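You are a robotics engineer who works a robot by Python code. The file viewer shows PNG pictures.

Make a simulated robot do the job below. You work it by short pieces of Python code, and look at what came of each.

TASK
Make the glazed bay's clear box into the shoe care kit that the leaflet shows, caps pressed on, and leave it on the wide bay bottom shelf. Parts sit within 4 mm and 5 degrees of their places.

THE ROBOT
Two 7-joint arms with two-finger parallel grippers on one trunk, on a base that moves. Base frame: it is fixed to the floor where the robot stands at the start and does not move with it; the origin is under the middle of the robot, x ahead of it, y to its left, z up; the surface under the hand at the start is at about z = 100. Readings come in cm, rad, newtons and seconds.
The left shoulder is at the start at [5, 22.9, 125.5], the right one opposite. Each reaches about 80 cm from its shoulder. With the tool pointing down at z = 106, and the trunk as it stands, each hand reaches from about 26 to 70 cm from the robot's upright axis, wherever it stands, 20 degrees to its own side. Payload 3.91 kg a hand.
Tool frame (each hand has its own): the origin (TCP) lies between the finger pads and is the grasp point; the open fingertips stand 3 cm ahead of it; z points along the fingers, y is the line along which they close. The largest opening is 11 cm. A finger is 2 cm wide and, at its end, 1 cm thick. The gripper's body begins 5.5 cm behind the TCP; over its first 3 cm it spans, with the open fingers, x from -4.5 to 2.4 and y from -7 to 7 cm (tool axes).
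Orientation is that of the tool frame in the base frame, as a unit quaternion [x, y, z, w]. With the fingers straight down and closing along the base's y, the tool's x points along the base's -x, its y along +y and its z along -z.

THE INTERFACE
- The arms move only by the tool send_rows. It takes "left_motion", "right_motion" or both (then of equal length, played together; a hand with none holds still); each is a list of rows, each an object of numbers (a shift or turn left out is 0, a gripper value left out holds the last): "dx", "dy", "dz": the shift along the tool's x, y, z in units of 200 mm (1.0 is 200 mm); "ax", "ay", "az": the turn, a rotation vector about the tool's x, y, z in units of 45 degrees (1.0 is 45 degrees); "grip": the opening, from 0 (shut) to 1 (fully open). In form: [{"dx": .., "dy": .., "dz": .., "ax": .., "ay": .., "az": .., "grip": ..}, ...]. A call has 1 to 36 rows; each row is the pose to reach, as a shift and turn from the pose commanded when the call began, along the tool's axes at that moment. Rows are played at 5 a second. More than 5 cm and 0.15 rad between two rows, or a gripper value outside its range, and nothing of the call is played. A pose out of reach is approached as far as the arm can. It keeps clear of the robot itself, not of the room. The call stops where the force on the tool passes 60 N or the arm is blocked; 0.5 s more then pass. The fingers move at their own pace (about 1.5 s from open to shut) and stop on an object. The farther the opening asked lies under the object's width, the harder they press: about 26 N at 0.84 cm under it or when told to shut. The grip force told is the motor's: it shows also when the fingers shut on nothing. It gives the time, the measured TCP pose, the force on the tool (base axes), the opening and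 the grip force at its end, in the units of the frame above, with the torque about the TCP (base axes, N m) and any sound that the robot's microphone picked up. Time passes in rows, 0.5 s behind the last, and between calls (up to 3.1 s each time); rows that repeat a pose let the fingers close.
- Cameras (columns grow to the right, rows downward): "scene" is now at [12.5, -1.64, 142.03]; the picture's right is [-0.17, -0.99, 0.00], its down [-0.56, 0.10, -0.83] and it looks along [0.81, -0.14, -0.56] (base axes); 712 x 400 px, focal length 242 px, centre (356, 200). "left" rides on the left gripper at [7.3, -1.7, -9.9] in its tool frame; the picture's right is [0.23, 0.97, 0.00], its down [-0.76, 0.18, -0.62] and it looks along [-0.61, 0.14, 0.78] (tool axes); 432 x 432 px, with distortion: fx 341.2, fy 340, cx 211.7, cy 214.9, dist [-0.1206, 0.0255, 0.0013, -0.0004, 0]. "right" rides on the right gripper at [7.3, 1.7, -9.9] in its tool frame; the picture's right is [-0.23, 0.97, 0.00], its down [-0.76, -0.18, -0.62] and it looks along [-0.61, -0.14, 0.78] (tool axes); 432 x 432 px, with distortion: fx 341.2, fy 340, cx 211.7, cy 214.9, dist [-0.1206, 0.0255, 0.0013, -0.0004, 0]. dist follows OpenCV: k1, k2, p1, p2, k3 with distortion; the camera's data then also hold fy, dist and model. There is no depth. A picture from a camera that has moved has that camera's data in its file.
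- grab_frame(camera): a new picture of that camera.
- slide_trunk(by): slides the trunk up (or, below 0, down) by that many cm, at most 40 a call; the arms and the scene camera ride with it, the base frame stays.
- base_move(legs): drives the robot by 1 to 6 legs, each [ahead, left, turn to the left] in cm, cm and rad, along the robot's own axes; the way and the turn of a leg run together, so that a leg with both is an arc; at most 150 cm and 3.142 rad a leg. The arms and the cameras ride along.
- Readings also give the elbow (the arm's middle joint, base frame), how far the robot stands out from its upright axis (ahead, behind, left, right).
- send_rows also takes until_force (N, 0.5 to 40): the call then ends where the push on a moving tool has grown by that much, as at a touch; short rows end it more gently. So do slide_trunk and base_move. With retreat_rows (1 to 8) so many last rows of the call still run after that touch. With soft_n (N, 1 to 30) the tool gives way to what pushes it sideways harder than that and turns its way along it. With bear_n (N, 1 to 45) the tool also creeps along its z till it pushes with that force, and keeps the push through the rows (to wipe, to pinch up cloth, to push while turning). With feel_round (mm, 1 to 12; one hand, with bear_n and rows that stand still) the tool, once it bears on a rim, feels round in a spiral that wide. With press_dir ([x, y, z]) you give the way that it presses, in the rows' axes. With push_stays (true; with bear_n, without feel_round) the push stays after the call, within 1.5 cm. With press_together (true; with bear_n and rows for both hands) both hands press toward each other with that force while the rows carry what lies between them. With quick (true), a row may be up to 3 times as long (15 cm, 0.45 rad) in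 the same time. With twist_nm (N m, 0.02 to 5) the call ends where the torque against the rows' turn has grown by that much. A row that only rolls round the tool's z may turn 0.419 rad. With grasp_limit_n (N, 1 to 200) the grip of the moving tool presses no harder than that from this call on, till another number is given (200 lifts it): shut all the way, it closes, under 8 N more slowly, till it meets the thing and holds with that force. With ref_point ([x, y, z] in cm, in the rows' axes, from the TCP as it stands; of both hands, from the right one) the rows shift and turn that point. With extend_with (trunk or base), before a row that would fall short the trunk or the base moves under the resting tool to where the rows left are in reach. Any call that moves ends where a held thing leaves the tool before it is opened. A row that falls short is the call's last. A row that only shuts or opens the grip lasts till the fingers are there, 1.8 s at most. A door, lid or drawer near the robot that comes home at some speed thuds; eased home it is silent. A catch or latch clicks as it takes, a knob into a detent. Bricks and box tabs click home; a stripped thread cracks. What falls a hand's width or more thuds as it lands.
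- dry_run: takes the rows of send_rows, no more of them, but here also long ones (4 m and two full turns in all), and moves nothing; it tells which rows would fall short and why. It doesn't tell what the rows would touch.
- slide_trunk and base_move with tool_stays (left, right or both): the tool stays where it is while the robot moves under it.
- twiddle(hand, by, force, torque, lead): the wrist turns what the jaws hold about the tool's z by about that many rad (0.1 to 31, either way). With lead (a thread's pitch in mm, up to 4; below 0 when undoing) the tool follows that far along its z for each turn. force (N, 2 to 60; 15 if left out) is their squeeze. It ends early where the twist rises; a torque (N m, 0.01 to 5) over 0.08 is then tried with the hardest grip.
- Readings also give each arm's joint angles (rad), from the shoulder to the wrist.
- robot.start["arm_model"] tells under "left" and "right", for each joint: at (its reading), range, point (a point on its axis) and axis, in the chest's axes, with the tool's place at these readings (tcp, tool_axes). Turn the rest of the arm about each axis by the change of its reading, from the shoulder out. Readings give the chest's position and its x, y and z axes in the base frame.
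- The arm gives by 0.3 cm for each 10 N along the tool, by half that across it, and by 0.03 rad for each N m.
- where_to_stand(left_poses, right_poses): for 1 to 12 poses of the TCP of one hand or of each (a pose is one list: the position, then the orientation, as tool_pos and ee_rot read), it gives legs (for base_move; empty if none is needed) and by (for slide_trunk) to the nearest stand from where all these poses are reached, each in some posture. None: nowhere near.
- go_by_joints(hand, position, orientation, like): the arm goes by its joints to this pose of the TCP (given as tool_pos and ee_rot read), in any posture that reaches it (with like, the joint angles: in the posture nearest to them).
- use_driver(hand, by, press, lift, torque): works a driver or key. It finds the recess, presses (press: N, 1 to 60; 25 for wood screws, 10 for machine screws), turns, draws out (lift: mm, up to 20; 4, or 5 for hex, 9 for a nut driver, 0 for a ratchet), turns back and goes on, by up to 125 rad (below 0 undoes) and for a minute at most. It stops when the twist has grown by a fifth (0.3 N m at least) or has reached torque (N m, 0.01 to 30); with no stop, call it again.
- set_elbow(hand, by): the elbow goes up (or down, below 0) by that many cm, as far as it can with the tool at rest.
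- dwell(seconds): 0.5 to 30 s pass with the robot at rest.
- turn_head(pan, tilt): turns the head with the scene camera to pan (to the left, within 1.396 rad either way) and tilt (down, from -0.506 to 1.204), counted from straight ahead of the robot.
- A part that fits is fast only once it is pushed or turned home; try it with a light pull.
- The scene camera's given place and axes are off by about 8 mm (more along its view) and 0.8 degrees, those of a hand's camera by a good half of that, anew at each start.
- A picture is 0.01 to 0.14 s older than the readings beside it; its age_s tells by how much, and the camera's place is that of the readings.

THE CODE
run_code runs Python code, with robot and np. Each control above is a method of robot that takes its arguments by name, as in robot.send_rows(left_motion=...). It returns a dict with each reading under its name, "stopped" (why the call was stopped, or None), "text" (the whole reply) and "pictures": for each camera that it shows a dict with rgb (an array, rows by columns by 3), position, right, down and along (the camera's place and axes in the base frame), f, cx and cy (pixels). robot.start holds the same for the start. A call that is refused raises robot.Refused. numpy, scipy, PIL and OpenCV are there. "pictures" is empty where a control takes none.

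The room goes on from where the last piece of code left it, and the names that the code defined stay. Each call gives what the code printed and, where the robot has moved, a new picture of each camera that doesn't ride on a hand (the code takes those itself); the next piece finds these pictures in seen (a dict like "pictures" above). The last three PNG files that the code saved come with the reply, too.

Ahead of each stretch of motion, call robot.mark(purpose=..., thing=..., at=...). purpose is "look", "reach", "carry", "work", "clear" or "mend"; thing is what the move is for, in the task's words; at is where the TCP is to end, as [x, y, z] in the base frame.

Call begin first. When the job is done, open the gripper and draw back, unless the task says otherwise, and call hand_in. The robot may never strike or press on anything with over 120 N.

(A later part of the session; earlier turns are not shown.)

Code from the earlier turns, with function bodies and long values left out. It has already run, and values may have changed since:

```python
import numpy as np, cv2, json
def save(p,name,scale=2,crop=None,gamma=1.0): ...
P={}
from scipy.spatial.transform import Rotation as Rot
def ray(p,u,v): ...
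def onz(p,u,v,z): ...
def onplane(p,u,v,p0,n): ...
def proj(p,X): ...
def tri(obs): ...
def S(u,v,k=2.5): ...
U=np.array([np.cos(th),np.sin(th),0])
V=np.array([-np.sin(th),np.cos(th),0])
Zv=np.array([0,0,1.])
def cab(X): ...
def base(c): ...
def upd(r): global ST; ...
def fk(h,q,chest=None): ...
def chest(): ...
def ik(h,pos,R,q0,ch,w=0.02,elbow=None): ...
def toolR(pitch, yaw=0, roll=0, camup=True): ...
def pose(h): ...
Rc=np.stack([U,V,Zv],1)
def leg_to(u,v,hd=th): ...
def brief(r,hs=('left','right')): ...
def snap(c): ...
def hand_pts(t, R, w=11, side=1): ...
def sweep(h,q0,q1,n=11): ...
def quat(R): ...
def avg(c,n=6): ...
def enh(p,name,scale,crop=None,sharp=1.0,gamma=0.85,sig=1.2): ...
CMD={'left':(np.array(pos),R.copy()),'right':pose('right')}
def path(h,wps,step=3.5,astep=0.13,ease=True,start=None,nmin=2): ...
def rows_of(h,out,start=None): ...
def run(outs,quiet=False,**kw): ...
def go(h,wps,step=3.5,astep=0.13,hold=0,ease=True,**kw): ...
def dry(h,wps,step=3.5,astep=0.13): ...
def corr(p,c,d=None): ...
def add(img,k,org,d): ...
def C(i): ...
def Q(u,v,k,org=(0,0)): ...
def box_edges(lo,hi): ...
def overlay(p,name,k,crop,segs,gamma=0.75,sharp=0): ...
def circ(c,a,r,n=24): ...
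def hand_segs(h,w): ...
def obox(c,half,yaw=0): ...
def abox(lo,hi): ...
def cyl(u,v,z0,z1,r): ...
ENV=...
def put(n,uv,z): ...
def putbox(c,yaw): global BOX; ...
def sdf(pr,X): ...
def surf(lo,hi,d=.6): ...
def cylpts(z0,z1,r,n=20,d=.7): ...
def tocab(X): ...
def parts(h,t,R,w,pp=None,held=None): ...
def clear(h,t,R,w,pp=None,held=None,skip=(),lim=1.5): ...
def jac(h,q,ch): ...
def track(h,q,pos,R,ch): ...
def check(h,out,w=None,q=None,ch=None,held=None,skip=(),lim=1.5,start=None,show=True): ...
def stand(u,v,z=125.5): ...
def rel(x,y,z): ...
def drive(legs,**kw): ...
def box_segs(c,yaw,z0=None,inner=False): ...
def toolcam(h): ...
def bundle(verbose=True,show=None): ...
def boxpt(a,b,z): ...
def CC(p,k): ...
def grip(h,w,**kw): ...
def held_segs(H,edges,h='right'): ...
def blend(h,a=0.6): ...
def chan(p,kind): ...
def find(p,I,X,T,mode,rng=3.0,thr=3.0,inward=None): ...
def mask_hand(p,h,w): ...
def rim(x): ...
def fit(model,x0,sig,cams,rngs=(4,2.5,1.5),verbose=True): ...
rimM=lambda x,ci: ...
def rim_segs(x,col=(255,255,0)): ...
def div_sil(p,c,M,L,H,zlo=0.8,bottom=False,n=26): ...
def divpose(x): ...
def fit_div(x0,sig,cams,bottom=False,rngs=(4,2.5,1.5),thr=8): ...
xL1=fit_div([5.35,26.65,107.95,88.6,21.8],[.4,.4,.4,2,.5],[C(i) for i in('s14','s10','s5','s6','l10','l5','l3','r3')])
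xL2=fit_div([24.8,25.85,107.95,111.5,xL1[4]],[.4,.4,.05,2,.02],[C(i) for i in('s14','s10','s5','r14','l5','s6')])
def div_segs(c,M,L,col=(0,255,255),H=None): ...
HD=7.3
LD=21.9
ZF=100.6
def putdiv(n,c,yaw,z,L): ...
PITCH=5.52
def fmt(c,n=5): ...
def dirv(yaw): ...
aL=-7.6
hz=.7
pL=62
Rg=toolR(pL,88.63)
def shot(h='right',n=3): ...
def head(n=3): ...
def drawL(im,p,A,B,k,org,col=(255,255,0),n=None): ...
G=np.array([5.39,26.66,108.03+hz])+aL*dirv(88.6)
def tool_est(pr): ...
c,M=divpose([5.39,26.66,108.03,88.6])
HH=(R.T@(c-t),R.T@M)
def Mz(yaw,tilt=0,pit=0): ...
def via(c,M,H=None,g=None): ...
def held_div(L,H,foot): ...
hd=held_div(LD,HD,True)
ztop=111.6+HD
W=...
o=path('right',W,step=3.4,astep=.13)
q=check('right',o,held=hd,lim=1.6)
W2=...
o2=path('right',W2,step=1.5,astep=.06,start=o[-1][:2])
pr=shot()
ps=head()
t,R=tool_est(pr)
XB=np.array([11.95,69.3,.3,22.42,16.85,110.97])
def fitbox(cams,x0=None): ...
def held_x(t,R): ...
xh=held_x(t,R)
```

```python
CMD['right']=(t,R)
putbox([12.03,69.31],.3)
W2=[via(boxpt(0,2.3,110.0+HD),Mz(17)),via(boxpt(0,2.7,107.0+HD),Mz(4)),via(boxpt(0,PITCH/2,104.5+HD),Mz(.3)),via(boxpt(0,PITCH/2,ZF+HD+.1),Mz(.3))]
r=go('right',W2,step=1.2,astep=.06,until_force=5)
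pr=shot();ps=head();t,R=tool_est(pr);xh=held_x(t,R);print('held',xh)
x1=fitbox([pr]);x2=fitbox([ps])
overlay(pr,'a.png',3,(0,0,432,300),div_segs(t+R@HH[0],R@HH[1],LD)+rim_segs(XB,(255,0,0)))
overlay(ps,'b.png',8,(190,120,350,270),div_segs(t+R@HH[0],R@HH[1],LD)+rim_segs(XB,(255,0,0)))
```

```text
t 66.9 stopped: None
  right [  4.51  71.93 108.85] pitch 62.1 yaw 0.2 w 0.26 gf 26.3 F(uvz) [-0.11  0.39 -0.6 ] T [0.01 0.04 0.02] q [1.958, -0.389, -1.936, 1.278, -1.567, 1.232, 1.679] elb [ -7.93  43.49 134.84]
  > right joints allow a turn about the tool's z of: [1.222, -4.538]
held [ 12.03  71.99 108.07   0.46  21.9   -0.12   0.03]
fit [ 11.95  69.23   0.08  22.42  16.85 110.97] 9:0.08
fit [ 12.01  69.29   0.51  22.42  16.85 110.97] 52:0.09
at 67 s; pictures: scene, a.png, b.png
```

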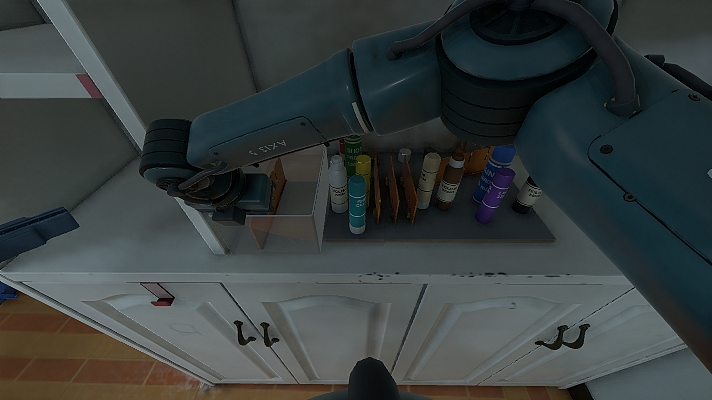

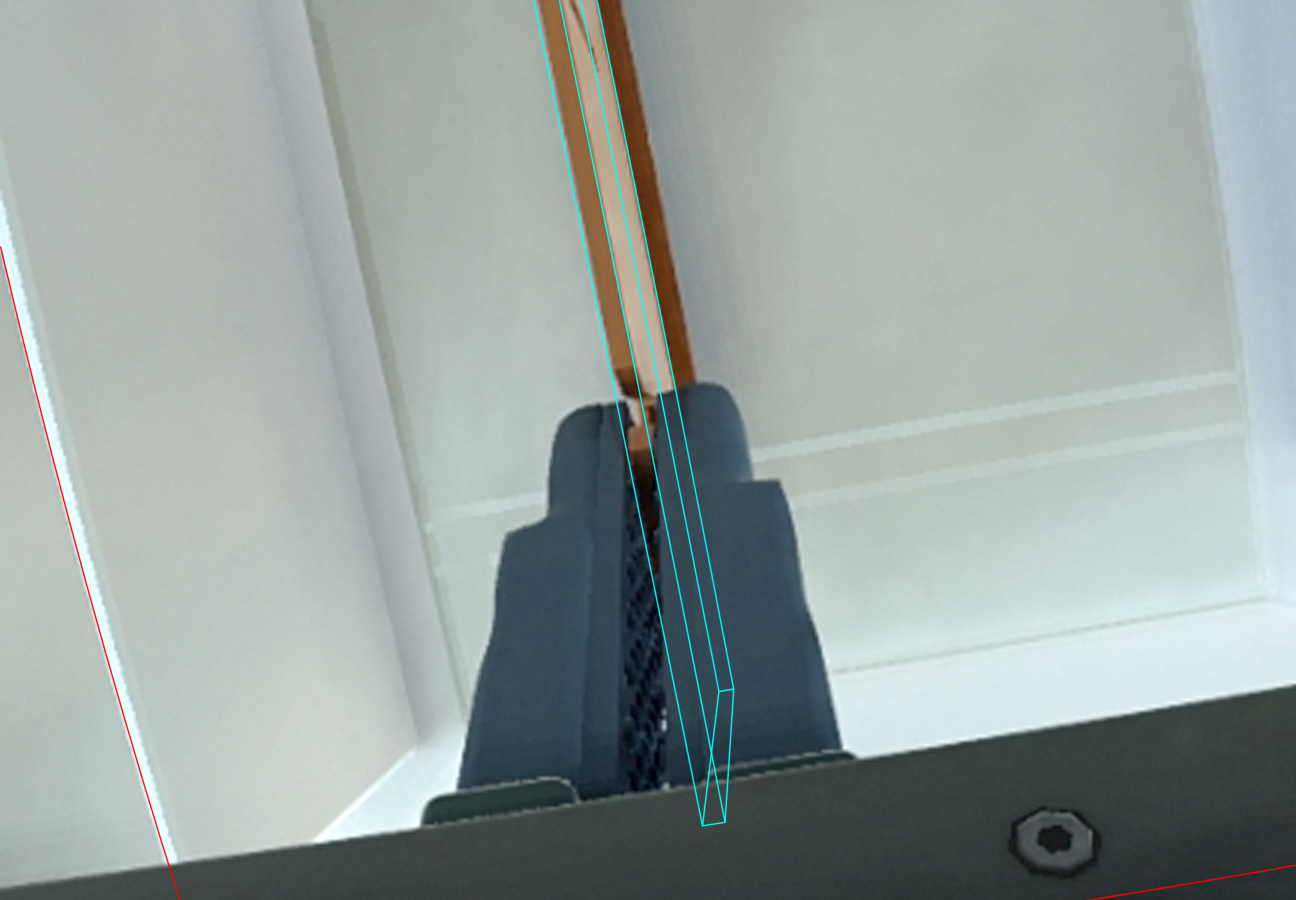

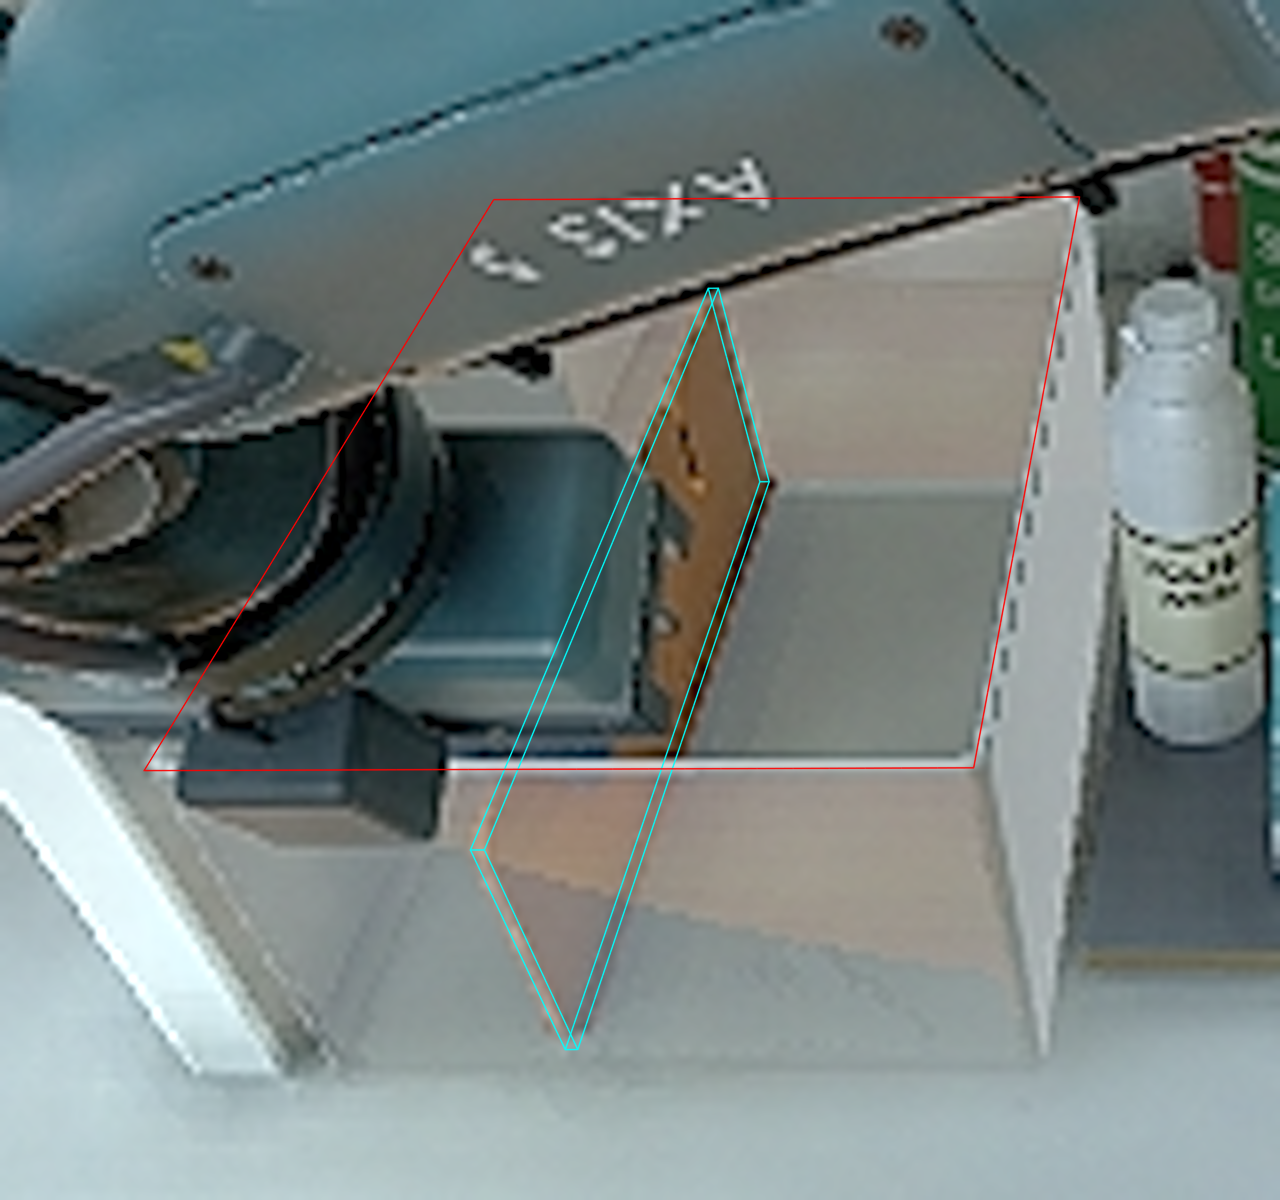

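```python
p0,R0=CMD['right']
r=run({'right':[(p0+[0,0,-.13]+.04*V,R0,None),(p0+[0,0,-.26]+.05*V,R0,None)]},until_force=3)
robot.mark(purpose="clear", thing="long divider", at=list(p0+[0,0,6]))
r=grip('right',1.5,quiet=True)
putdiv('L1',boxpt(0,PITCH/2,0),.3,ZF,LD)
yL2=xL2[3]-180
for p_,hz in((60,.7),(64,.9),(68,.9)):
  for a in(-8,-7,-6,-5,-4,-3,-2):
    T1=np.array([xL2[0],xL2[1],108.05+hz])+a*dirv(yL2);T2=boxpt(a,-PITCH/2,ZF+HD+hz);T3=T2+[0,0,10.9]
    print(p_,a,'| pick',fmt(clear('right',base(T1),toolR(p_,yL2),1.8,skip=['L2'],lim=2),3),'| place',fmt(clear('right',base(T2),toolR(p_,0),1.6,lim=2),2),'| wrist top %.1f at u %.1f'%(T3[2]+19*np.sin(np.radians(p_))+3.1,T3[0]-19*np.cos(np.radians(p_))))
```

```text
t 67.7 stopped: None
  right [  4.45  71.87 108.64] pitch 62.1 yaw 0.2 w 0.26 gf 26.1 F(uvz) [ 0.11  0.34 -0.1 ] T [-0.01  0.04 -0.04] q [1.957, -0.389, -1.939, 1.278, -1.569, 1.229, 1.681] elb [ -7.9   43.4  134.96]
  > right joints allow a turn about the tool's z of: [1.222, -4.538]
60 -8 | pick body-brown 0.2, body-beige 0.5 | place fing-box 0.5, body-box 1.8 | wrist top 139.1 at u -5.5
60 -7 | pick body-brown 0.2, body-beige 0.7 | place body-box 1.3, fing-box 1.3 | wrist top 139.1 at u -4.5
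60 -6 | pick body-brown 0.3, body-beige 1.1 | place body-box 1.3 | wrist top 139.1 at u -3.5
60 -5 | pick body-brown 0.6, body-beige 1.8 | place body-box 0.8 | wrist top 139.1 at u -2.5
60 -4 | pick body-brown 1.3, body-blue 2.0 | place body-box 0.6 | wrist top 139.1 at u -1.5
60 -3 | pick body-blue 1.6 | place body-box 1.3 | wrist top 139.1 at u -0.5
60 -2 | pick body-blue 1.4 | place body-box 1.3 | wrist top 139.1 at u 0.5
64 -8 | pick body-brown 0.2, body-beige 0.6 | place fing-box 0.8 | wrist top 139.9 at u -4.3
64 -7 | pick body-brown 0.2, body-beige 1.0 | place fing-box 1.7, body-box 1.8 | wrist top 139.9 at u -3.3
64 -6 | pick body-brown 0.4, body-beige 1.6 | place body-box 1.7 | wrist top 139.9 at u -2.3
64 -5 | pick body-brown 1.1 | place body-box 1.3 | wrist top 139.9 at u -1.3
64 -4 | pick body-blue 1.8, body-brown 1.8 | place body-box 1.3 | wrist top 139.9 at u -0.3
64 -3 | pick body-blue 1.5 | place body-box 1.8 | wrist top 139.9 at u 0.7
64 -2 | pick body-blue 1.4 | place body-box 1.8 | wrist top 139.9 at u 1.7
68 -8 | pick body-brown 0.2, body-beige 0.8 | place fing-box 1.0 | wrist top 140.4 at u -3.1
68 -7 | pick body-brown 0.2, body-beige 1.3 | place fing-box 1.9 | wrist top 140.4 at u -2.1
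68 -6 | pick body-brown 0.7 | place  | wrist top 140.4 at u -1.1
68 -5 | pick body-brown 1.4 | place body-box 1.7 | wrist top 140.4 at u -0.1
68 -4 | pick body-blue 1.6 | place body-box 1.8 | wrist top 140.4 at u 0.9
68 -3 | pick body-blue 1.4 | place  | wrist top 140.4 at u 1.9
68 -2 | pick body-blue 1.4 | place  | wrist top 140.4 at u 2.9
at 68 s; pictures: scene
```

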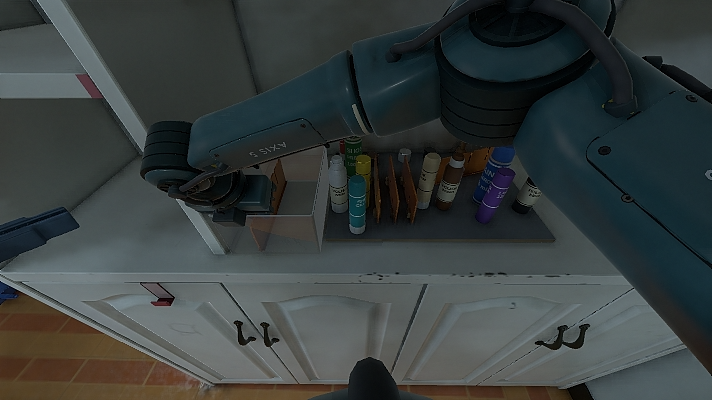

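```python
blend('right',.5)
aL=-4.3;hz=.8;pL=60
G=np.array([xL2[0],xL2[1],108.05+hz])+aL*dirv(yL2);Rg=toolR(pL,yL2)
c0=cab(CMD['right'][0])
Wa=[(c0+[0,0,4],toolR(61,0)),([6.5,68.5,118],toolR(56,-4),2.0)]
Wb=[([13,50,118.5],toolR(54,-28)),([21,34,117],toolR(58,-58)),(G+[-.2,.5,3.8],Rg)]
o=path('right',Wa);q=check('right',o,lim=2)
o2=path('right',Wb+[(G,Rg)],start=o[-1][:2]);q=check('right',o2,w=2,q=q,start=o[-1][:2],lim=2.5)
dry('right',Wa+Wb+[(G,Rg)])
c,M=divpose([xL2[0],xL2[1],108.05,yL2]);HH=(Rg.T@(c-base(G)),Rg.T@M);hd=held_div(LD,HD,True)
Wc=[(G+[0,0,4],Rg),via([23.5,30,115.8],Mz(-62)),via([21.5,39,116.3],Mz(-38)),via([17,45,116.8],Mz(-8)),via([10,46,119.5],Mz(3)),via([8,47,122.3],Mz(6)),via([7.5,57,122.3],Mz(12)),via([8.5,66,121.5],Mz(17)),via(boxpt(0,-2.6,111.6+HD),Mz(18.3))]
o3=path('right',Wc,start=o2[-1][:2]);check('right',o3,w=.3,q=q,start=o2[-1][:2],held=hd,skip=['L2'],lim=2)
```

```text
5 rows, ik err 0.02 q end [ 2.13 -0.27 -1.86  1.35 -1.54  1.33  1.68] elb [ -9.03  40.28 140.23] q4 1.28..1.35 q5 -1.56..-1.53 q6 1.24..1.33 q7 1.66..1.68
    fing-L1 0.6@0, body-partL 0.9@1, fing-box 1.3@0
15 rows, ik err 0.01 q end [ 1.9   0.27 -2.24  1.08 -1.51  1.41  1.93] elb [ -4.97  23.49 133.61] q4 1.08..1.58 q5 -1.56..-1.49 q6 1.34..1.48 q7 1.70..1.93
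    fore-shelf -2.4@9, fing-L2 0.8@13, body-brown 1.1@14, fing-white 1.3@4, wrist-shelf 1.4@3, fing-beige 1.5@8, upper-shelf 1.9@12, fing-yellow 2.0@5, body-blue 2.1@14, body-beige 2.3@14
18 rows; every row is in reach
21 rows, ik err 0.01 q end [ 2.14 -0.05 -1.84  1.49 -1.47  1.15  1.24] elb [ -7.78  33.48 141.17] q4 1.08..2.03 q5 -1.59..-1.43 q6 1.15..1.50 q7 1.24..1.92
    fore-shelf -2.0@5, wrist-shelf -0.2@20, held-white 0.8@16, held-box 0.9@20, held-mat 1.0@0, held-c3 1.0@3, held-c2 1.2@5, held-beige 1.2@4, held-teal 1.2@15, cam-shelf 1.4@13, held-counter 1.5@0, held-yellow 1.6@14, body-brown 1.6@0, upper-shelf 1.9@2, held-br2 1.9@1
at 68 s; pictures: scene
```

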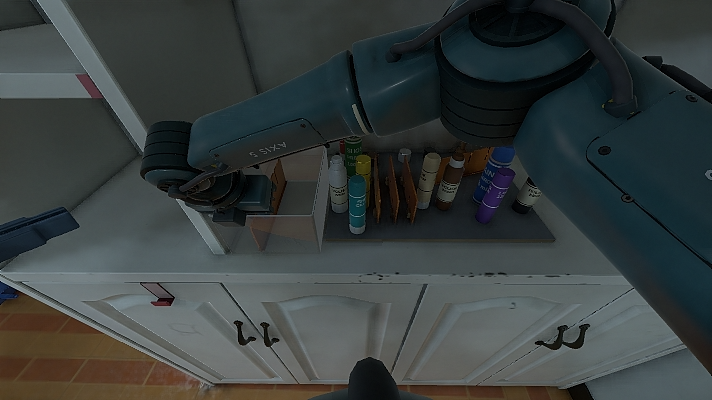

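```python
qs,e=ik('right',o[-1][0],o[-1][1],check('right',o,show=False),chest(),w=.001,elbow=132);print(qs,e)
q=check('right',o2,w=2,q=qs,start=o[-1][:2],lim=2.5)
Wc[-3:]=[via([7,57,122.3],Mz(12)),via([8,65,121.5],Mz(17)),via([10.3,66.7,119.2],Mz(18.3)),via(boxpt(0,-2.6,111.45+HD),Mz(18.3))]
o3=path('right',Wc,start=o2[-1][:2]);check('right',o3,w=.3,q=q,start=o2[-1][:2],held=hd,skip=['L2'],lim=2)
robot.mark(purpose="reach", thing="long divider", at=list(base(G)))
r=run({'right':o})
r=robot.set_elbow(hand='right',by=-8);brief(r,['right']);blend('right',.6)
pr=shot();ps=head()
xD1=fit_div([12.0,72.05,ZF+HD,.3,LD],[.3,.4,.1,2,.01],[pr]);fit_div([12.0,72.05,ZF+HD,.3,LD],[.3,.4,.1,2,.01],[ps]);fitbox([pr]);fitbox([ps])
overlay(pr,'a.png',3,(0,0,432,300),div_segs(*divpose(xD1),LD)+rim_segs(XB,(255,0,0)))
```

```text
[ 1.8  -0.23 -1.52  1.35 -1.94  1.66  1.63] 3.280167124893996e-08
15 rows, ik err 0.01 q end [ 1.62  0.37 -1.66  1.08 -1.99  1.7   1.88] elb [ -4.49  20.75 126.35] q4 1.08..1.58 q5 -1.99..-1.94 q6 1.67..1.81 q7 1.64..1.88
    fing-L2 0.8@13, body-brown 1.1@14, fing-white 1.3@4, wrist-shelf 1.4@3, fing-beige 1.5@8, fing-yellow 2.0@5, body-blue 2.1@14, body-beige 2.3@14, fore-shelf 2.4@6
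21 rows, ik err 0.01 q end [ 1.81 -0.02 -1.48  1.49 -1.83  1.48  1.21] elb [ -4.09  32.64 132.58] q4 1.08..2.03 q5 -1.99..-1.71 q6 1.48..1.81 q7 1.21..1.87
    wrist-shelf -0.1@20, held-box 0.7@20, held-white 0.8@16, held-mat 1.0@0, held-c3 1.0@3, held-c2 1.2@5, held-beige 1.2@4, fore-shelf 1.2@20, held-teal 1.2@15, cam-shelf 1.4@13, held-counter 1.5@0, held-yellow 1.6@14, body-brown 1.6@0, upper-shelf 1.8@17, held-br2 1.9@1
t 69.7 stopped: None
  right [  6.5   68.55 117.89] pitch 55.8 yaw -4.1 w 2.04 gf 0.0 F(uvz) [-0.86  0.49 -0.2 ] T [ 0.02 -0.01  0.  ] q [2.129, -0.274, -1.854, 1.351, -1.545, 1.337, 1.688] elb [ -8.83  40.28 140.3 ]
  > right joints allow a turn about the tool's z of: [1.222, -4.538]
t 70.9 stopped: None
  right [  6.52  68.55 117.89] pitch 55.8 yaw -3.9 w 2.04 gf 0.0 F(uvz) [ 0.47 -0.18 -0.1 ] T [ 0.04  0.   -0.02] q [1.796, -0.236, -1.518, 1.351, -1.955, 1.665, 1.63] elb [ -5.4   39.28 131.62]
fit [ 11.47  71.99 107.88   0.41  21.9 ] 14:0.05
fit [ 11.67  71.92 107.87   0.63  21.9 ] 29:0.09
fit [ 11.95  69.34   0.26  22.42  16.79 110.97] 43:0.10
fit [ 12.02  69.31   0.32  22.42  16.85 110.97] 85:0.10
at 71 s; pictures: scene, a.png
```

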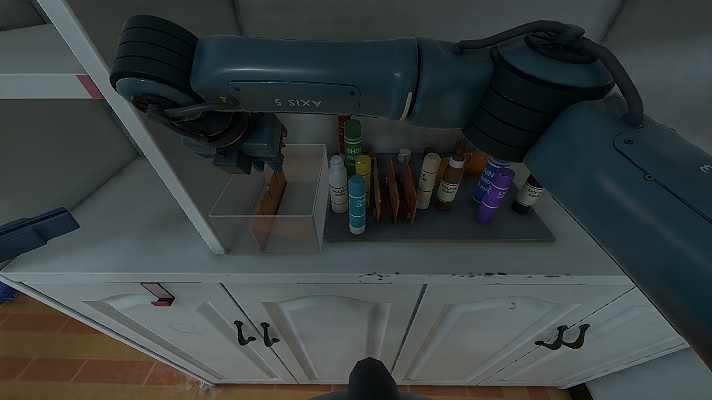

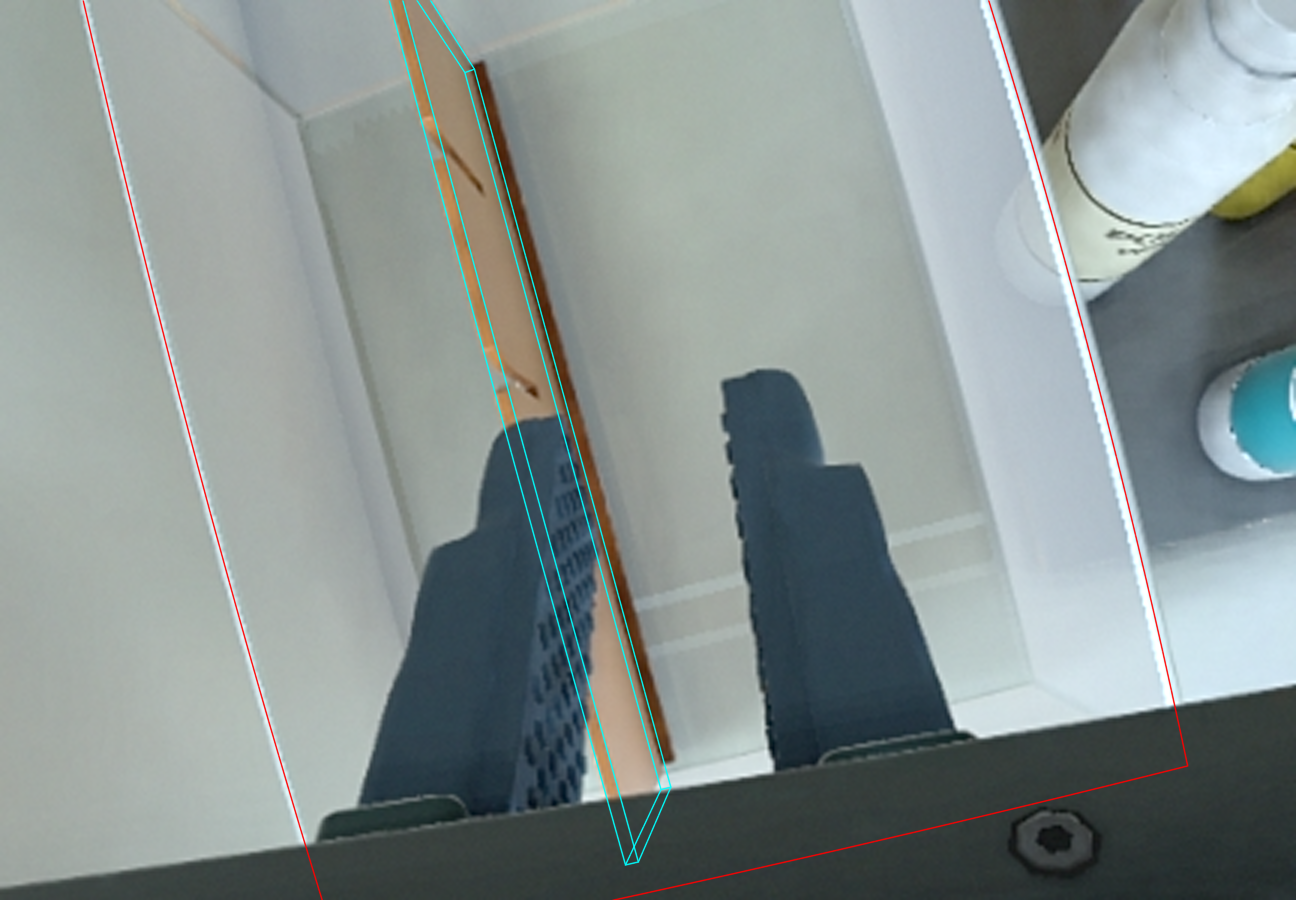

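```python
putdiv('L1',[12.03,71.98],.4,ZF,LD)
o2=path('right',Wb);q=check('right',o2,lim=1.6)
r=run({'right':o2});blend('right',.6)
pr=shot();ps=head();t,R=tool_est(pr)
x=fit_div(xL2,[.4,.4,.02,2,.02],[pr]);print(xL2)
overlay(pr,'a.png',3,(0,0,432,300),div_segs(*divpose(xL2),LD))
```

```text
14 rows, ik err 0.01 q end [ 1.67  0.36 -1.63  1.08 -1.98  1.76  1.85] elb [ -4.54  21.04 128.07] q4 1.08..1.58 q5 -1.98..-1.95 q6 1.67..1.81 q7 1.64..1.85
    fing-white 1.3@4, wrist-shelf 1.4@3, fing-beige 1.5@8
t 74.2 stopped: None
  right [ 22.82  30.32 112.48] pitch 59.8 yaw -68.2 w 2.04 gf 0.2 F(uvz) [-0.17 -0.15 -1.2 ] T [-0.01  0.02  0.02] q [1.7, 0.36, -1.672, 1.08, -1.939, 1.745, 1.862] elb [ -4.67  21.11 128.37]
  > right joints allow a turn about the tool's z of: [1.222, -4.887]
fit [ 24.66  25.93 108.08 111.62  21.9 ] 14:0.09
[ 24.67  25.93 108.08 111.65  21.9 ]
at 74 s; pictures: scene, a.png
```

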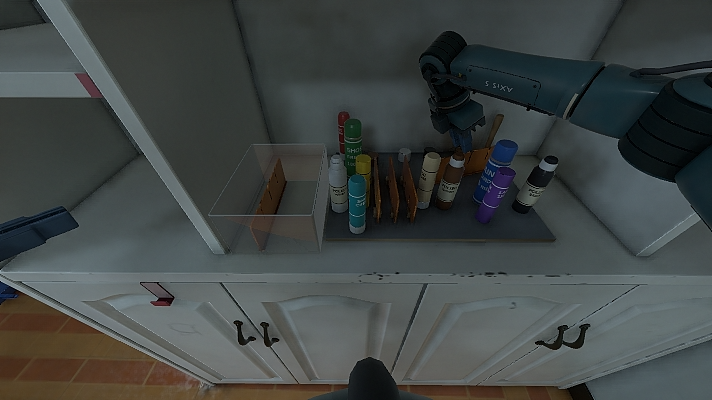

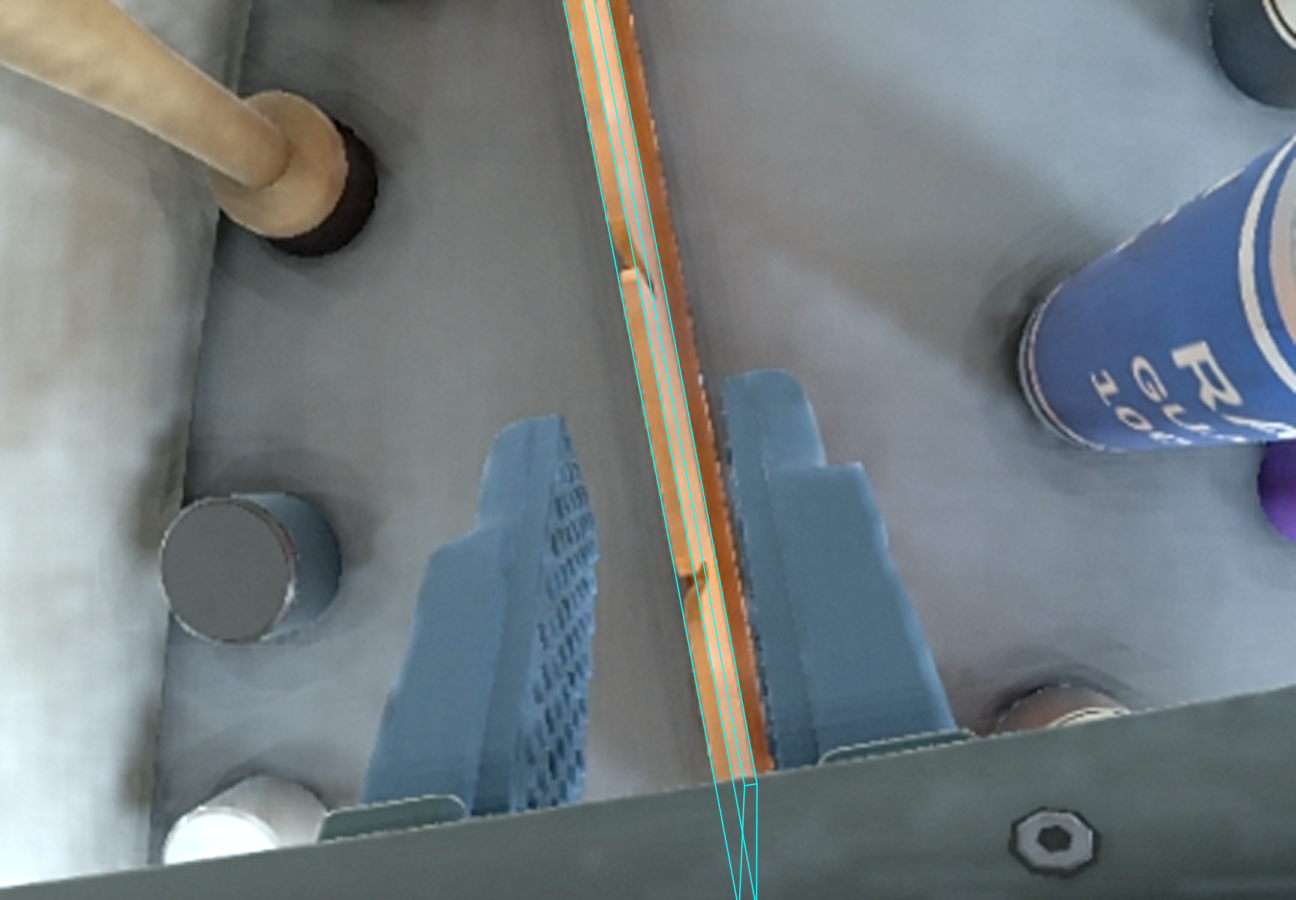

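```python
cL=np.array([xL2[0],xL2[1],108.05])
for uv in((622,232),(630,272),(688,573),(697,612)): print(((cab(onz(pr,*Q(*uv,3),108.05))-cL)@dirv(yL2)).round(2),end=' ')
print()
P['r15']=pr
CMD['right']=(t,R)
r=run({'right':path('right',[(G,Rg)],step=1.8)+[(base(G),Rg,0.0)]});blend('right',.5)
pr=shot();t,R=tool_est(pr)
c,M=divpose([xL2[0],xL2[1],108.05,yL2]);HH=(R.T@(c-t),R.T@M);hd=held_div(LD,HD,True);ENV.pop('L2',None);print(HH[0])
Wc=[(G+[0,0,4],Rg),via([23.5,30,116],Mz(-62)),via([21.5,39,116.5],Mz(-38)),via([17,45,117],Mz(-8)),via([10,46,119.5],Mz(3)),via([8,47,122.5],Mz(6)),via([7,57,122.5],Mz(12)),via([8.5,65.5,122.2],Mz(17,0,-3)),via(boxpt(-.55,-2.75,112.7+HD),Mz(18.3,0,-6))]
o3=path('right',Wc);q=check('right',o3,held=hd,lim=1.6)
bL=-2.8
W2=[via(boxpt(-.45,-2.75,111.0+HD),Mz(18,0,-4.5)),via(boxpt(0,-2.75,109.9+HD),Mz(16.5,0,0)),via(boxpt(0,bL,108.0+HD),Mz(6)),via(boxpt(0,bL,105.5+HD),Mz(.4)),via(boxpt(0,bL,ZF+HD-.08),Mz(.4))]
o2=path('right',W2,step=1.0,astep=.05,start=o3[-1][:2]);check('right',o2[:6],held=hd,lim=1.2,q=q,start=o3[-1][:2]);check('right',o2,held=hd,lim=1.2,q=q,start=o3[-1][:2])
```

```text
0.37 -0.27 -5.13 -5.78 
t 76.1 stopped: None
  right [ 23.07  30.   108.87] pitch 60.2 yaw -68.4 w 0.24 gf 26.1 F(uvz) [ 0.8   0.12 -0.9 ] T [-0.03  0.    0.01] q [1.641, 0.365, -1.689, 1.072, -1.963, 1.688, 1.881] elb [ -4.53  20.69 126.73]
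  > right joints allow a turn about the tool's z of: [1.222, -4.887]
[ 3.31 -0.    2.87]
21 rows, ik err 0.02 q end [ 1.85  0.01 -1.51  1.59 -1.89  1.44  1.3 ] elb [ -4.41  31.73 133.61] q4 1.07..2.02 q5 -1.96..-1.68 q6 1.44..1.80 q7 1.30..1.87
    wrist-shelf 0.2@11, held-mat 0.9@0, held-box 1.1@20, held-white 1.1@16, cam-shelf 1.1@16, held-c3 1.2@3, held-beige 1.2@4, held-c2 1.4@5, held-teal 1.5@15, held-counter 1.5@0, body-brown 1.6@0
6 rows, ik err 0.01 q end [ 1.81 -0.07 -1.55  1.47 -1.85  1.49  1.38] elb [ -4.25  34.08 132.15] q4 1.47..1.59 q5 -1.89..-1.83 q6 1.44..1.49 q7 1.27..1.38
    held-box 0.2@5, wrist-shelf 1.2@3
16 rows, ik err 0.01 q end [ 1.69 -0.15 -1.69  1.42 -1.96  1.47  1.61] elb [ -4.    36.61 128.25] q4 1.41..1.59 q5 -1.96..-1.83 q6 1.44..1.53 q7 1.27..1.61
    held-box -0.1@15, held-counter 0.2@15, body-box 0.7@15, wrist-shelf 1.2@3
at 76 s; pictures: scene
```

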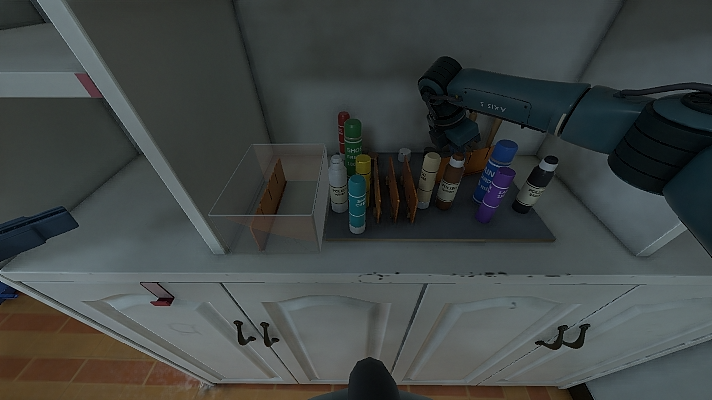

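```python
Wc=[(G+[0,0,4],Rg),via([23.5,30,116],Mz(-62)),via([21.5,39,116.5],Mz(-38)),via([17,45,116.8],Mz(-8)),via([9,46,118.3],Mz(2)),via([7,47,122.5],Mz(6)),via([6.5,57,122.5],Mz(12)),via([8.5,65.5,122.2],Mz(17,0,-3)),via(boxpt(-.55,-2.75,112.7+HD),Mz(18.3,0,-6))]
o3=path('right',Wc,step=3.2);q=check('right',o3,held=hd,lim=1.4)
robot.mark(purpose="carry", thing="long divider", at=list(base(W2[-1][0])))
r=run({'right':o3});blend('right',.6)
pr=shot();ps=head();t,R=tool_est(pr);xh=held_x(t,R);print('held',xh, 'want',boxpt(-.55,-2.75,112.7+HD))
fitbox([pr]);fitbox([ps])
overlay(pr,'a.png',3,(0,0,432,300),div_segs(t+R@HH[0],R@HH[1],LD)+rim_segs(XB,(255,0,0)))
overlay(ps,'b.png',7,(190,90,370,270),div_segs(t+R@HH[0],R@HH[1],LD)+rim_segs(XB,(255,0,0)))
```

```text
23 rows, ik err 0.02 q end [ 1.85  0.01 -1.51  1.59 -1.89  1.44  1.3 ] elb [ -4.41  31.73 133.62] q4 1.07..2.06 q5 -1.96..-1.67 q6 1.44..1.80 q7 1.30..1.87
    held-mat 0.8@0, wrist-shelf 0.9@12, held-white 1.0@17, held-box 1.1@22, cam-shelf 1.1@15, held-c3 1.2@4, held-beige 1.2@4, held-counter 1.4@0
t 81.3 stopped: None
  right [  7.4   65.33 120.63] pitch 53.9 yaw 18.3 w 0.24 gf 26.5 F(uvz) [-0.81  0.29 -0.8 ] T [ 0.01  0.02 -0.02] q [1.85, 0.009, -1.517, 1.588, -1.895, 1.44, 1.306] elb [ -4.22  31.53 133.94]
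  > right joints allow a turn about the tool's z of: [2.094, -4.363]
held [ 11.56  66.68 120.23  18.27  21.9    0.11  -6.2 ] want [ 11.49  66.56 120.  ]
fit [ 11.71  69.32   0.11  22.42  16.83 110.96] 49:0.09
fit [ 12.01  69.32   0.37  22.42  16.85 110.97] 93:0.05
at 81 s; pictures: scene, a.png, b.png
```

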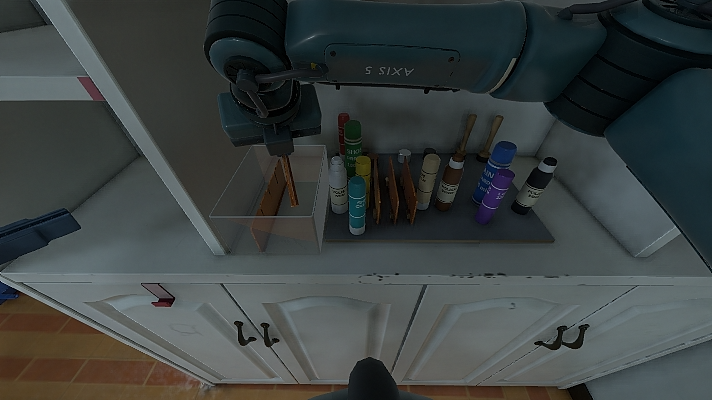

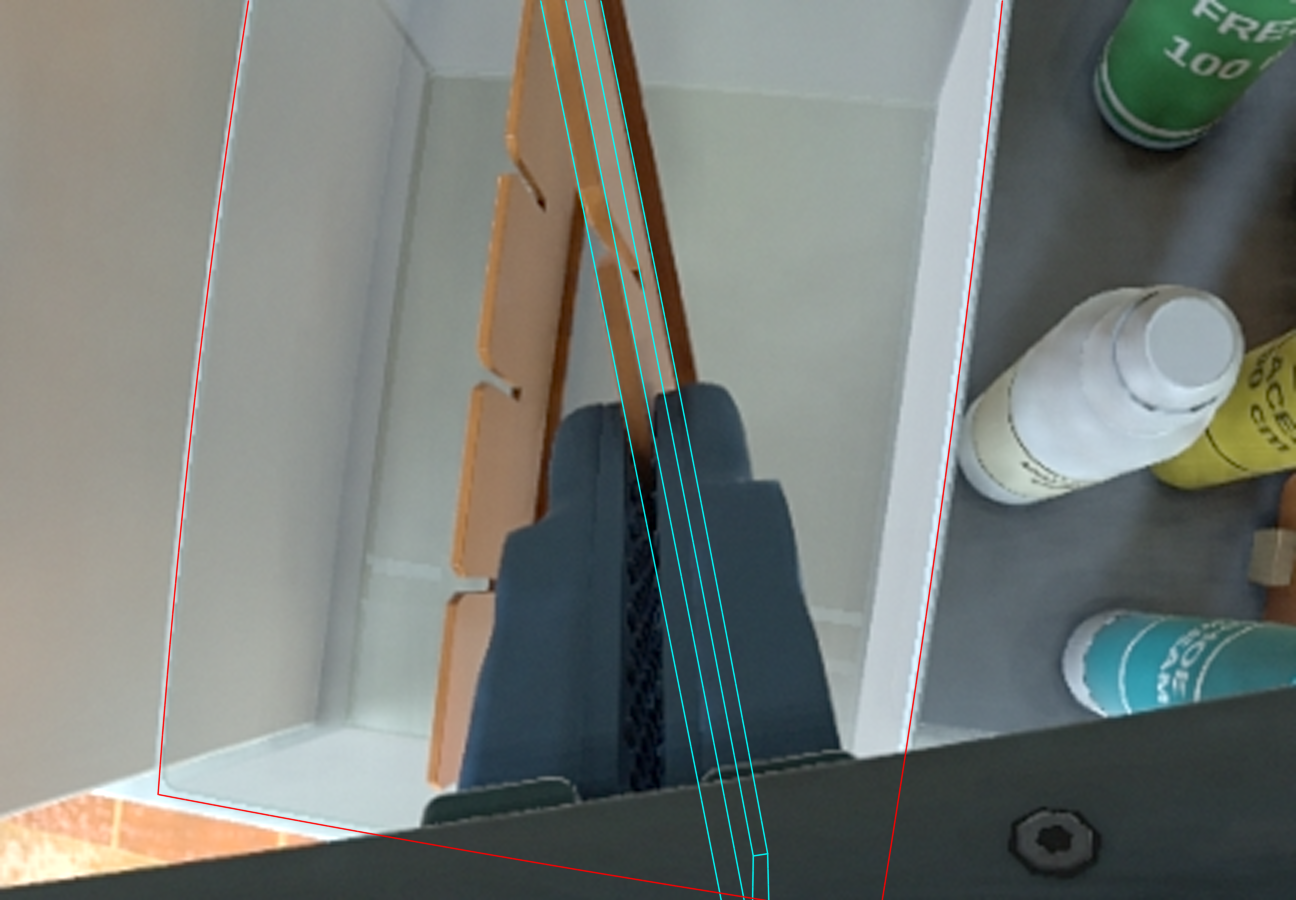

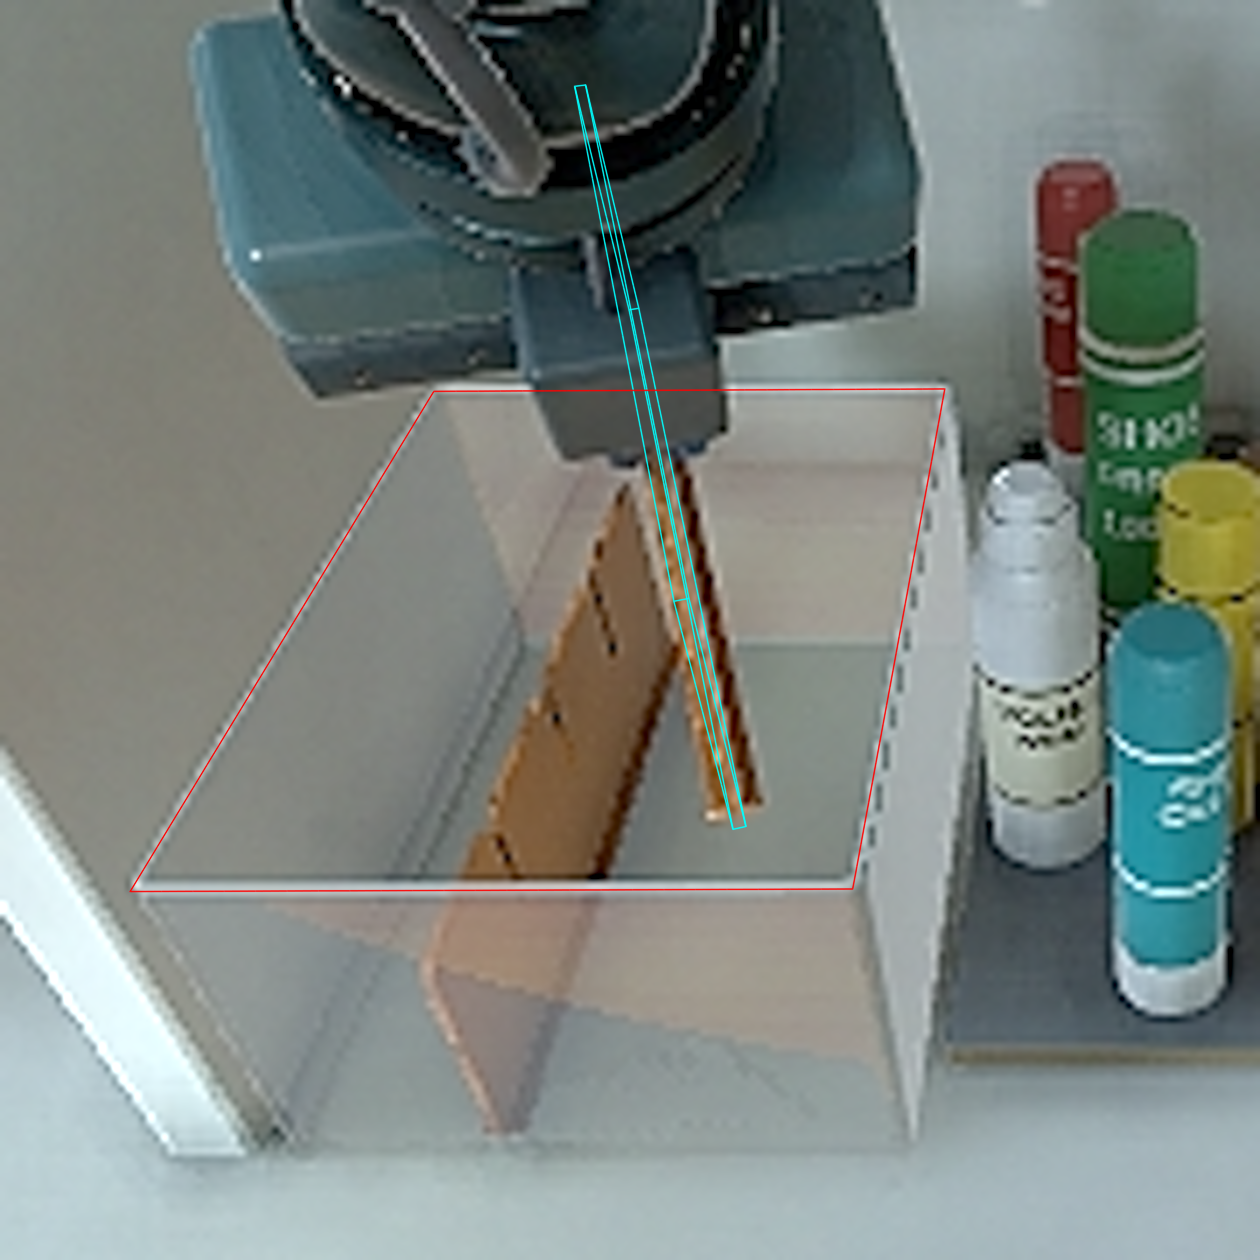

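```python
sl=[cab(onz(pr,*Q(*uv,3),ZF+HD-.05)) for uv in((512,140),(503,177),(484,355),(480,388),(458,571),(453,600))]
print(np.array(sl)[:,:2].T)
c=t+R@HH[0];M=R@HH[1]
print([((onplane(pr,*Q(*uv,3),c,M[:,2])-c)@M).round(2) for uv in((590,185),(606,262))])
CMD['right']=(t,R)
W2=[via(boxpt(-.45,-2.75,111.0+HD),Mz(18,0,-4.5)),via(boxpt(-.03,-2.75,109.9+HD),Mz(16.5,0,0)),via(boxpt(-.03,bL,108.0+HD),Mz(6)),via(boxpt(-.03,bL,105.5+HD),Mz(.4)),via(boxpt(-.03,bL,ZF+HD-.1),Mz(.4))]
r=go('right',W2,step=1.2,astep=.06,until_force=5)
pr=shot();ps=head();t,R=tool_est(pr);xh=held_x(t,R);print('held',xh)
x2=fitbox([ps])
overlay(pr,'a.png',3,(0,0,432,300),div_segs(t+R@HH[0],R@HH[1],LD)+rim_segs(XB,(255,0,0))+div_segs(*divpose([12.03,71.98,ZF+HD,.4]),LD,(0,255,0)))
```

```text
[[17.7  16.74 12.23 11.41  6.8   6.06]
 [71.93 72.03 71.9  71.89 71.87 71.91]]
[array([0.56, 0.01, 0.  ]), array([-0.4,  0. ,  0. ])]
t 86.6 stopped: None
  right [  7.65  66.41 108.63] pitch 60.2 yaw 0.1 w 0.24 gf 26.0 F(uvz) [-0.13  0.48 -1.5 ] T [-0.01  0.06  0.03] q [1.703, -0.15, -1.705, 1.428, -1.943, 1.449, 1.623] elb [ -3.9   36.95 128.64]
  > right joints allow a turn about the tool's z of: [1.92, -4.538]
held [ 12.06  66.47 107.82   0.37  21.9   -0.07   0.01]
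fit [ 12.02  69.29   0.22  22.42  16.85 110.97] 70:0.08
at 87 s; pictures: scene, a.png
```

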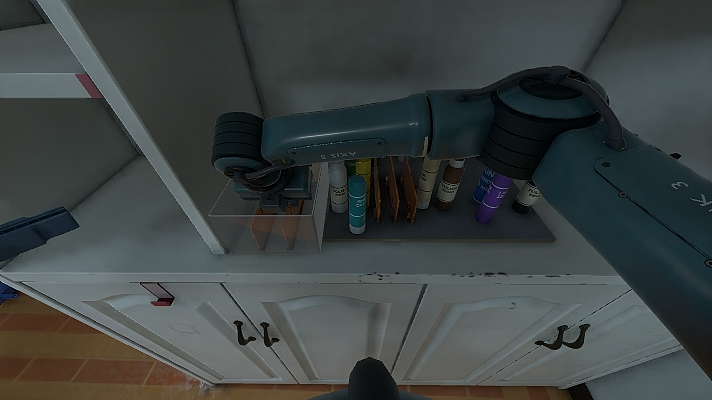

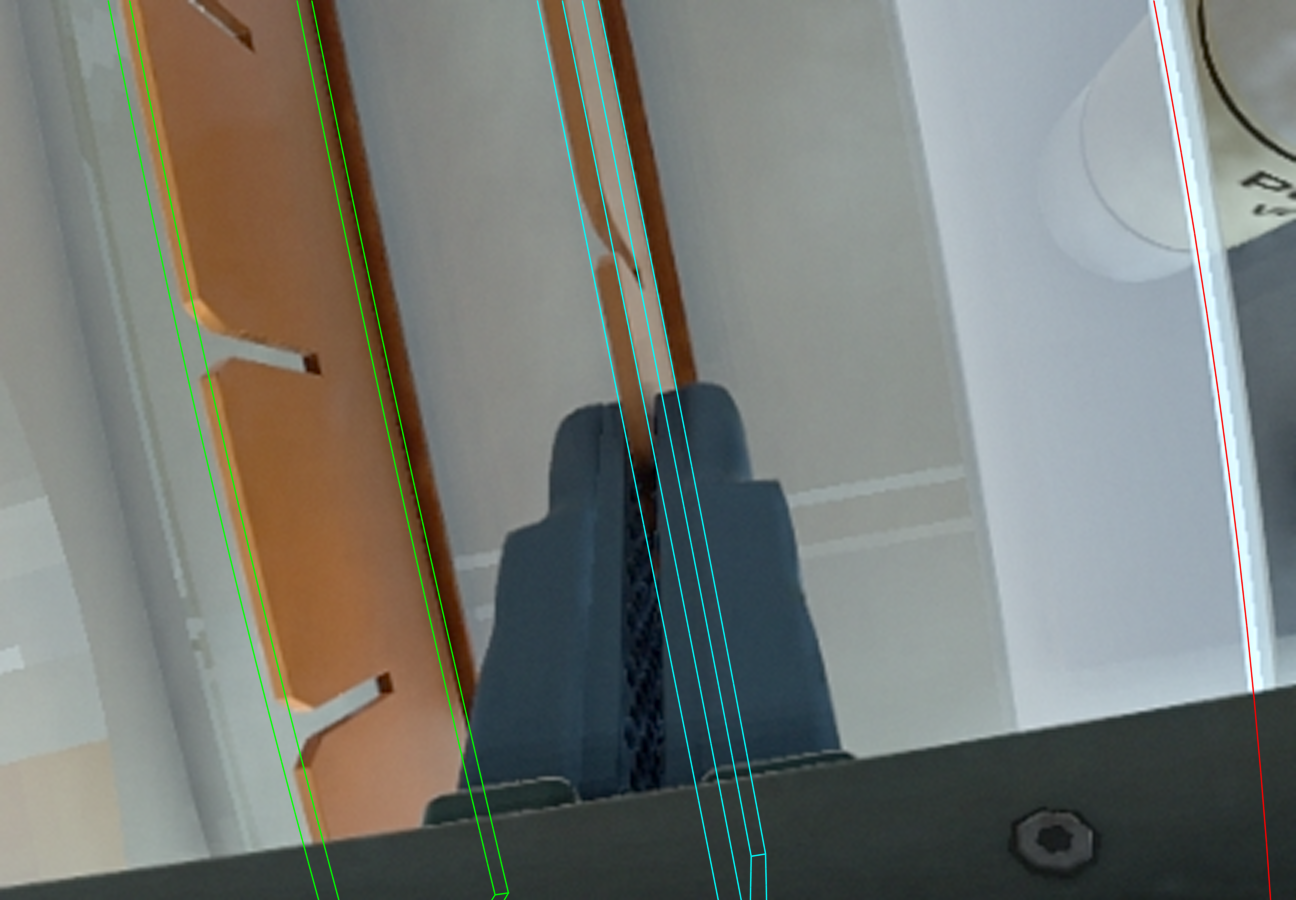

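```python
tc,Rt=pr['tool'];xh=held_x(tc,Rt);print('held (camera pose)',xh)
x1=fit_div([12.03,71.8,ZF+HD,.4,LD],[.01,.4,.05,2,.01],[pr])
xr=fitbox([pr])
print([cab(onplane(pr,*Q(*uv,3),base([12,x1[1]-.15,0]),V)).round(2) for uv in((252,42),(319,364),(392,683))])
print([cab(onplane(pr,*Q(*uv,3),base([12,xh[1]-.15,0]),V)).round(2) for uv in((640,285),)])
print([cab(onz(pr,*Q(*uv,3),ZF)).round(2) for uv in((925,200),(1005,690))], [cab(onz(pr,*Q(*uv,3),110.95)).round(2) for uv in((1172,20),(1262,680))])
fit_div([12.03,71.95,ZF+HD,.4,LD],[.01,.4,.05,2,.01],[ps]);fit_div([12.03,66.5,ZF+HD,.4,LD],[.01,.4,.05,2,.01],[ps])
overlay(ps,'b.png',12,(220,185,340,265),div_segs(*divpose([12.03,71.98,ZF+HD,.4]),LD,(0,255,0))+div_segs(*divpose([12.03,66.47,ZF+HD,.4]),LD))
```

```text
held (camera pose) [ 12.09  66.45 107.83   0.36  21.9   -0.1    0.01]
fit [ 12.03  71.83 107.9    0.23  21.9 ] 11:0.04
fit [ 11.95  69.3    0.37  22.42  16.85 110.97] 8:0.06
[array([ 17.2 ,  71.68, 104.52]), array([ 11.89,  71.68, 104.46]), array([  6.49,  71.68, 104.38])]
[array([ 11.9 ,  66.3 , 104.73])]
[array([ 13.2 ,  61.08, 100.6 ]), array([  3.73,  61.03, 100.6 ])] [array([ 12.08,  60.74, 110.95]), array([  6.02,  60.74, 110.95])]
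fit [ 12.03  71.95 107.62  -0.52  21.9 ] 16:0.07
fit [ 12.03  66.33 107.89  -0.53  21.9 ] 16:0.09
at 87 s; pictures: b.png
```

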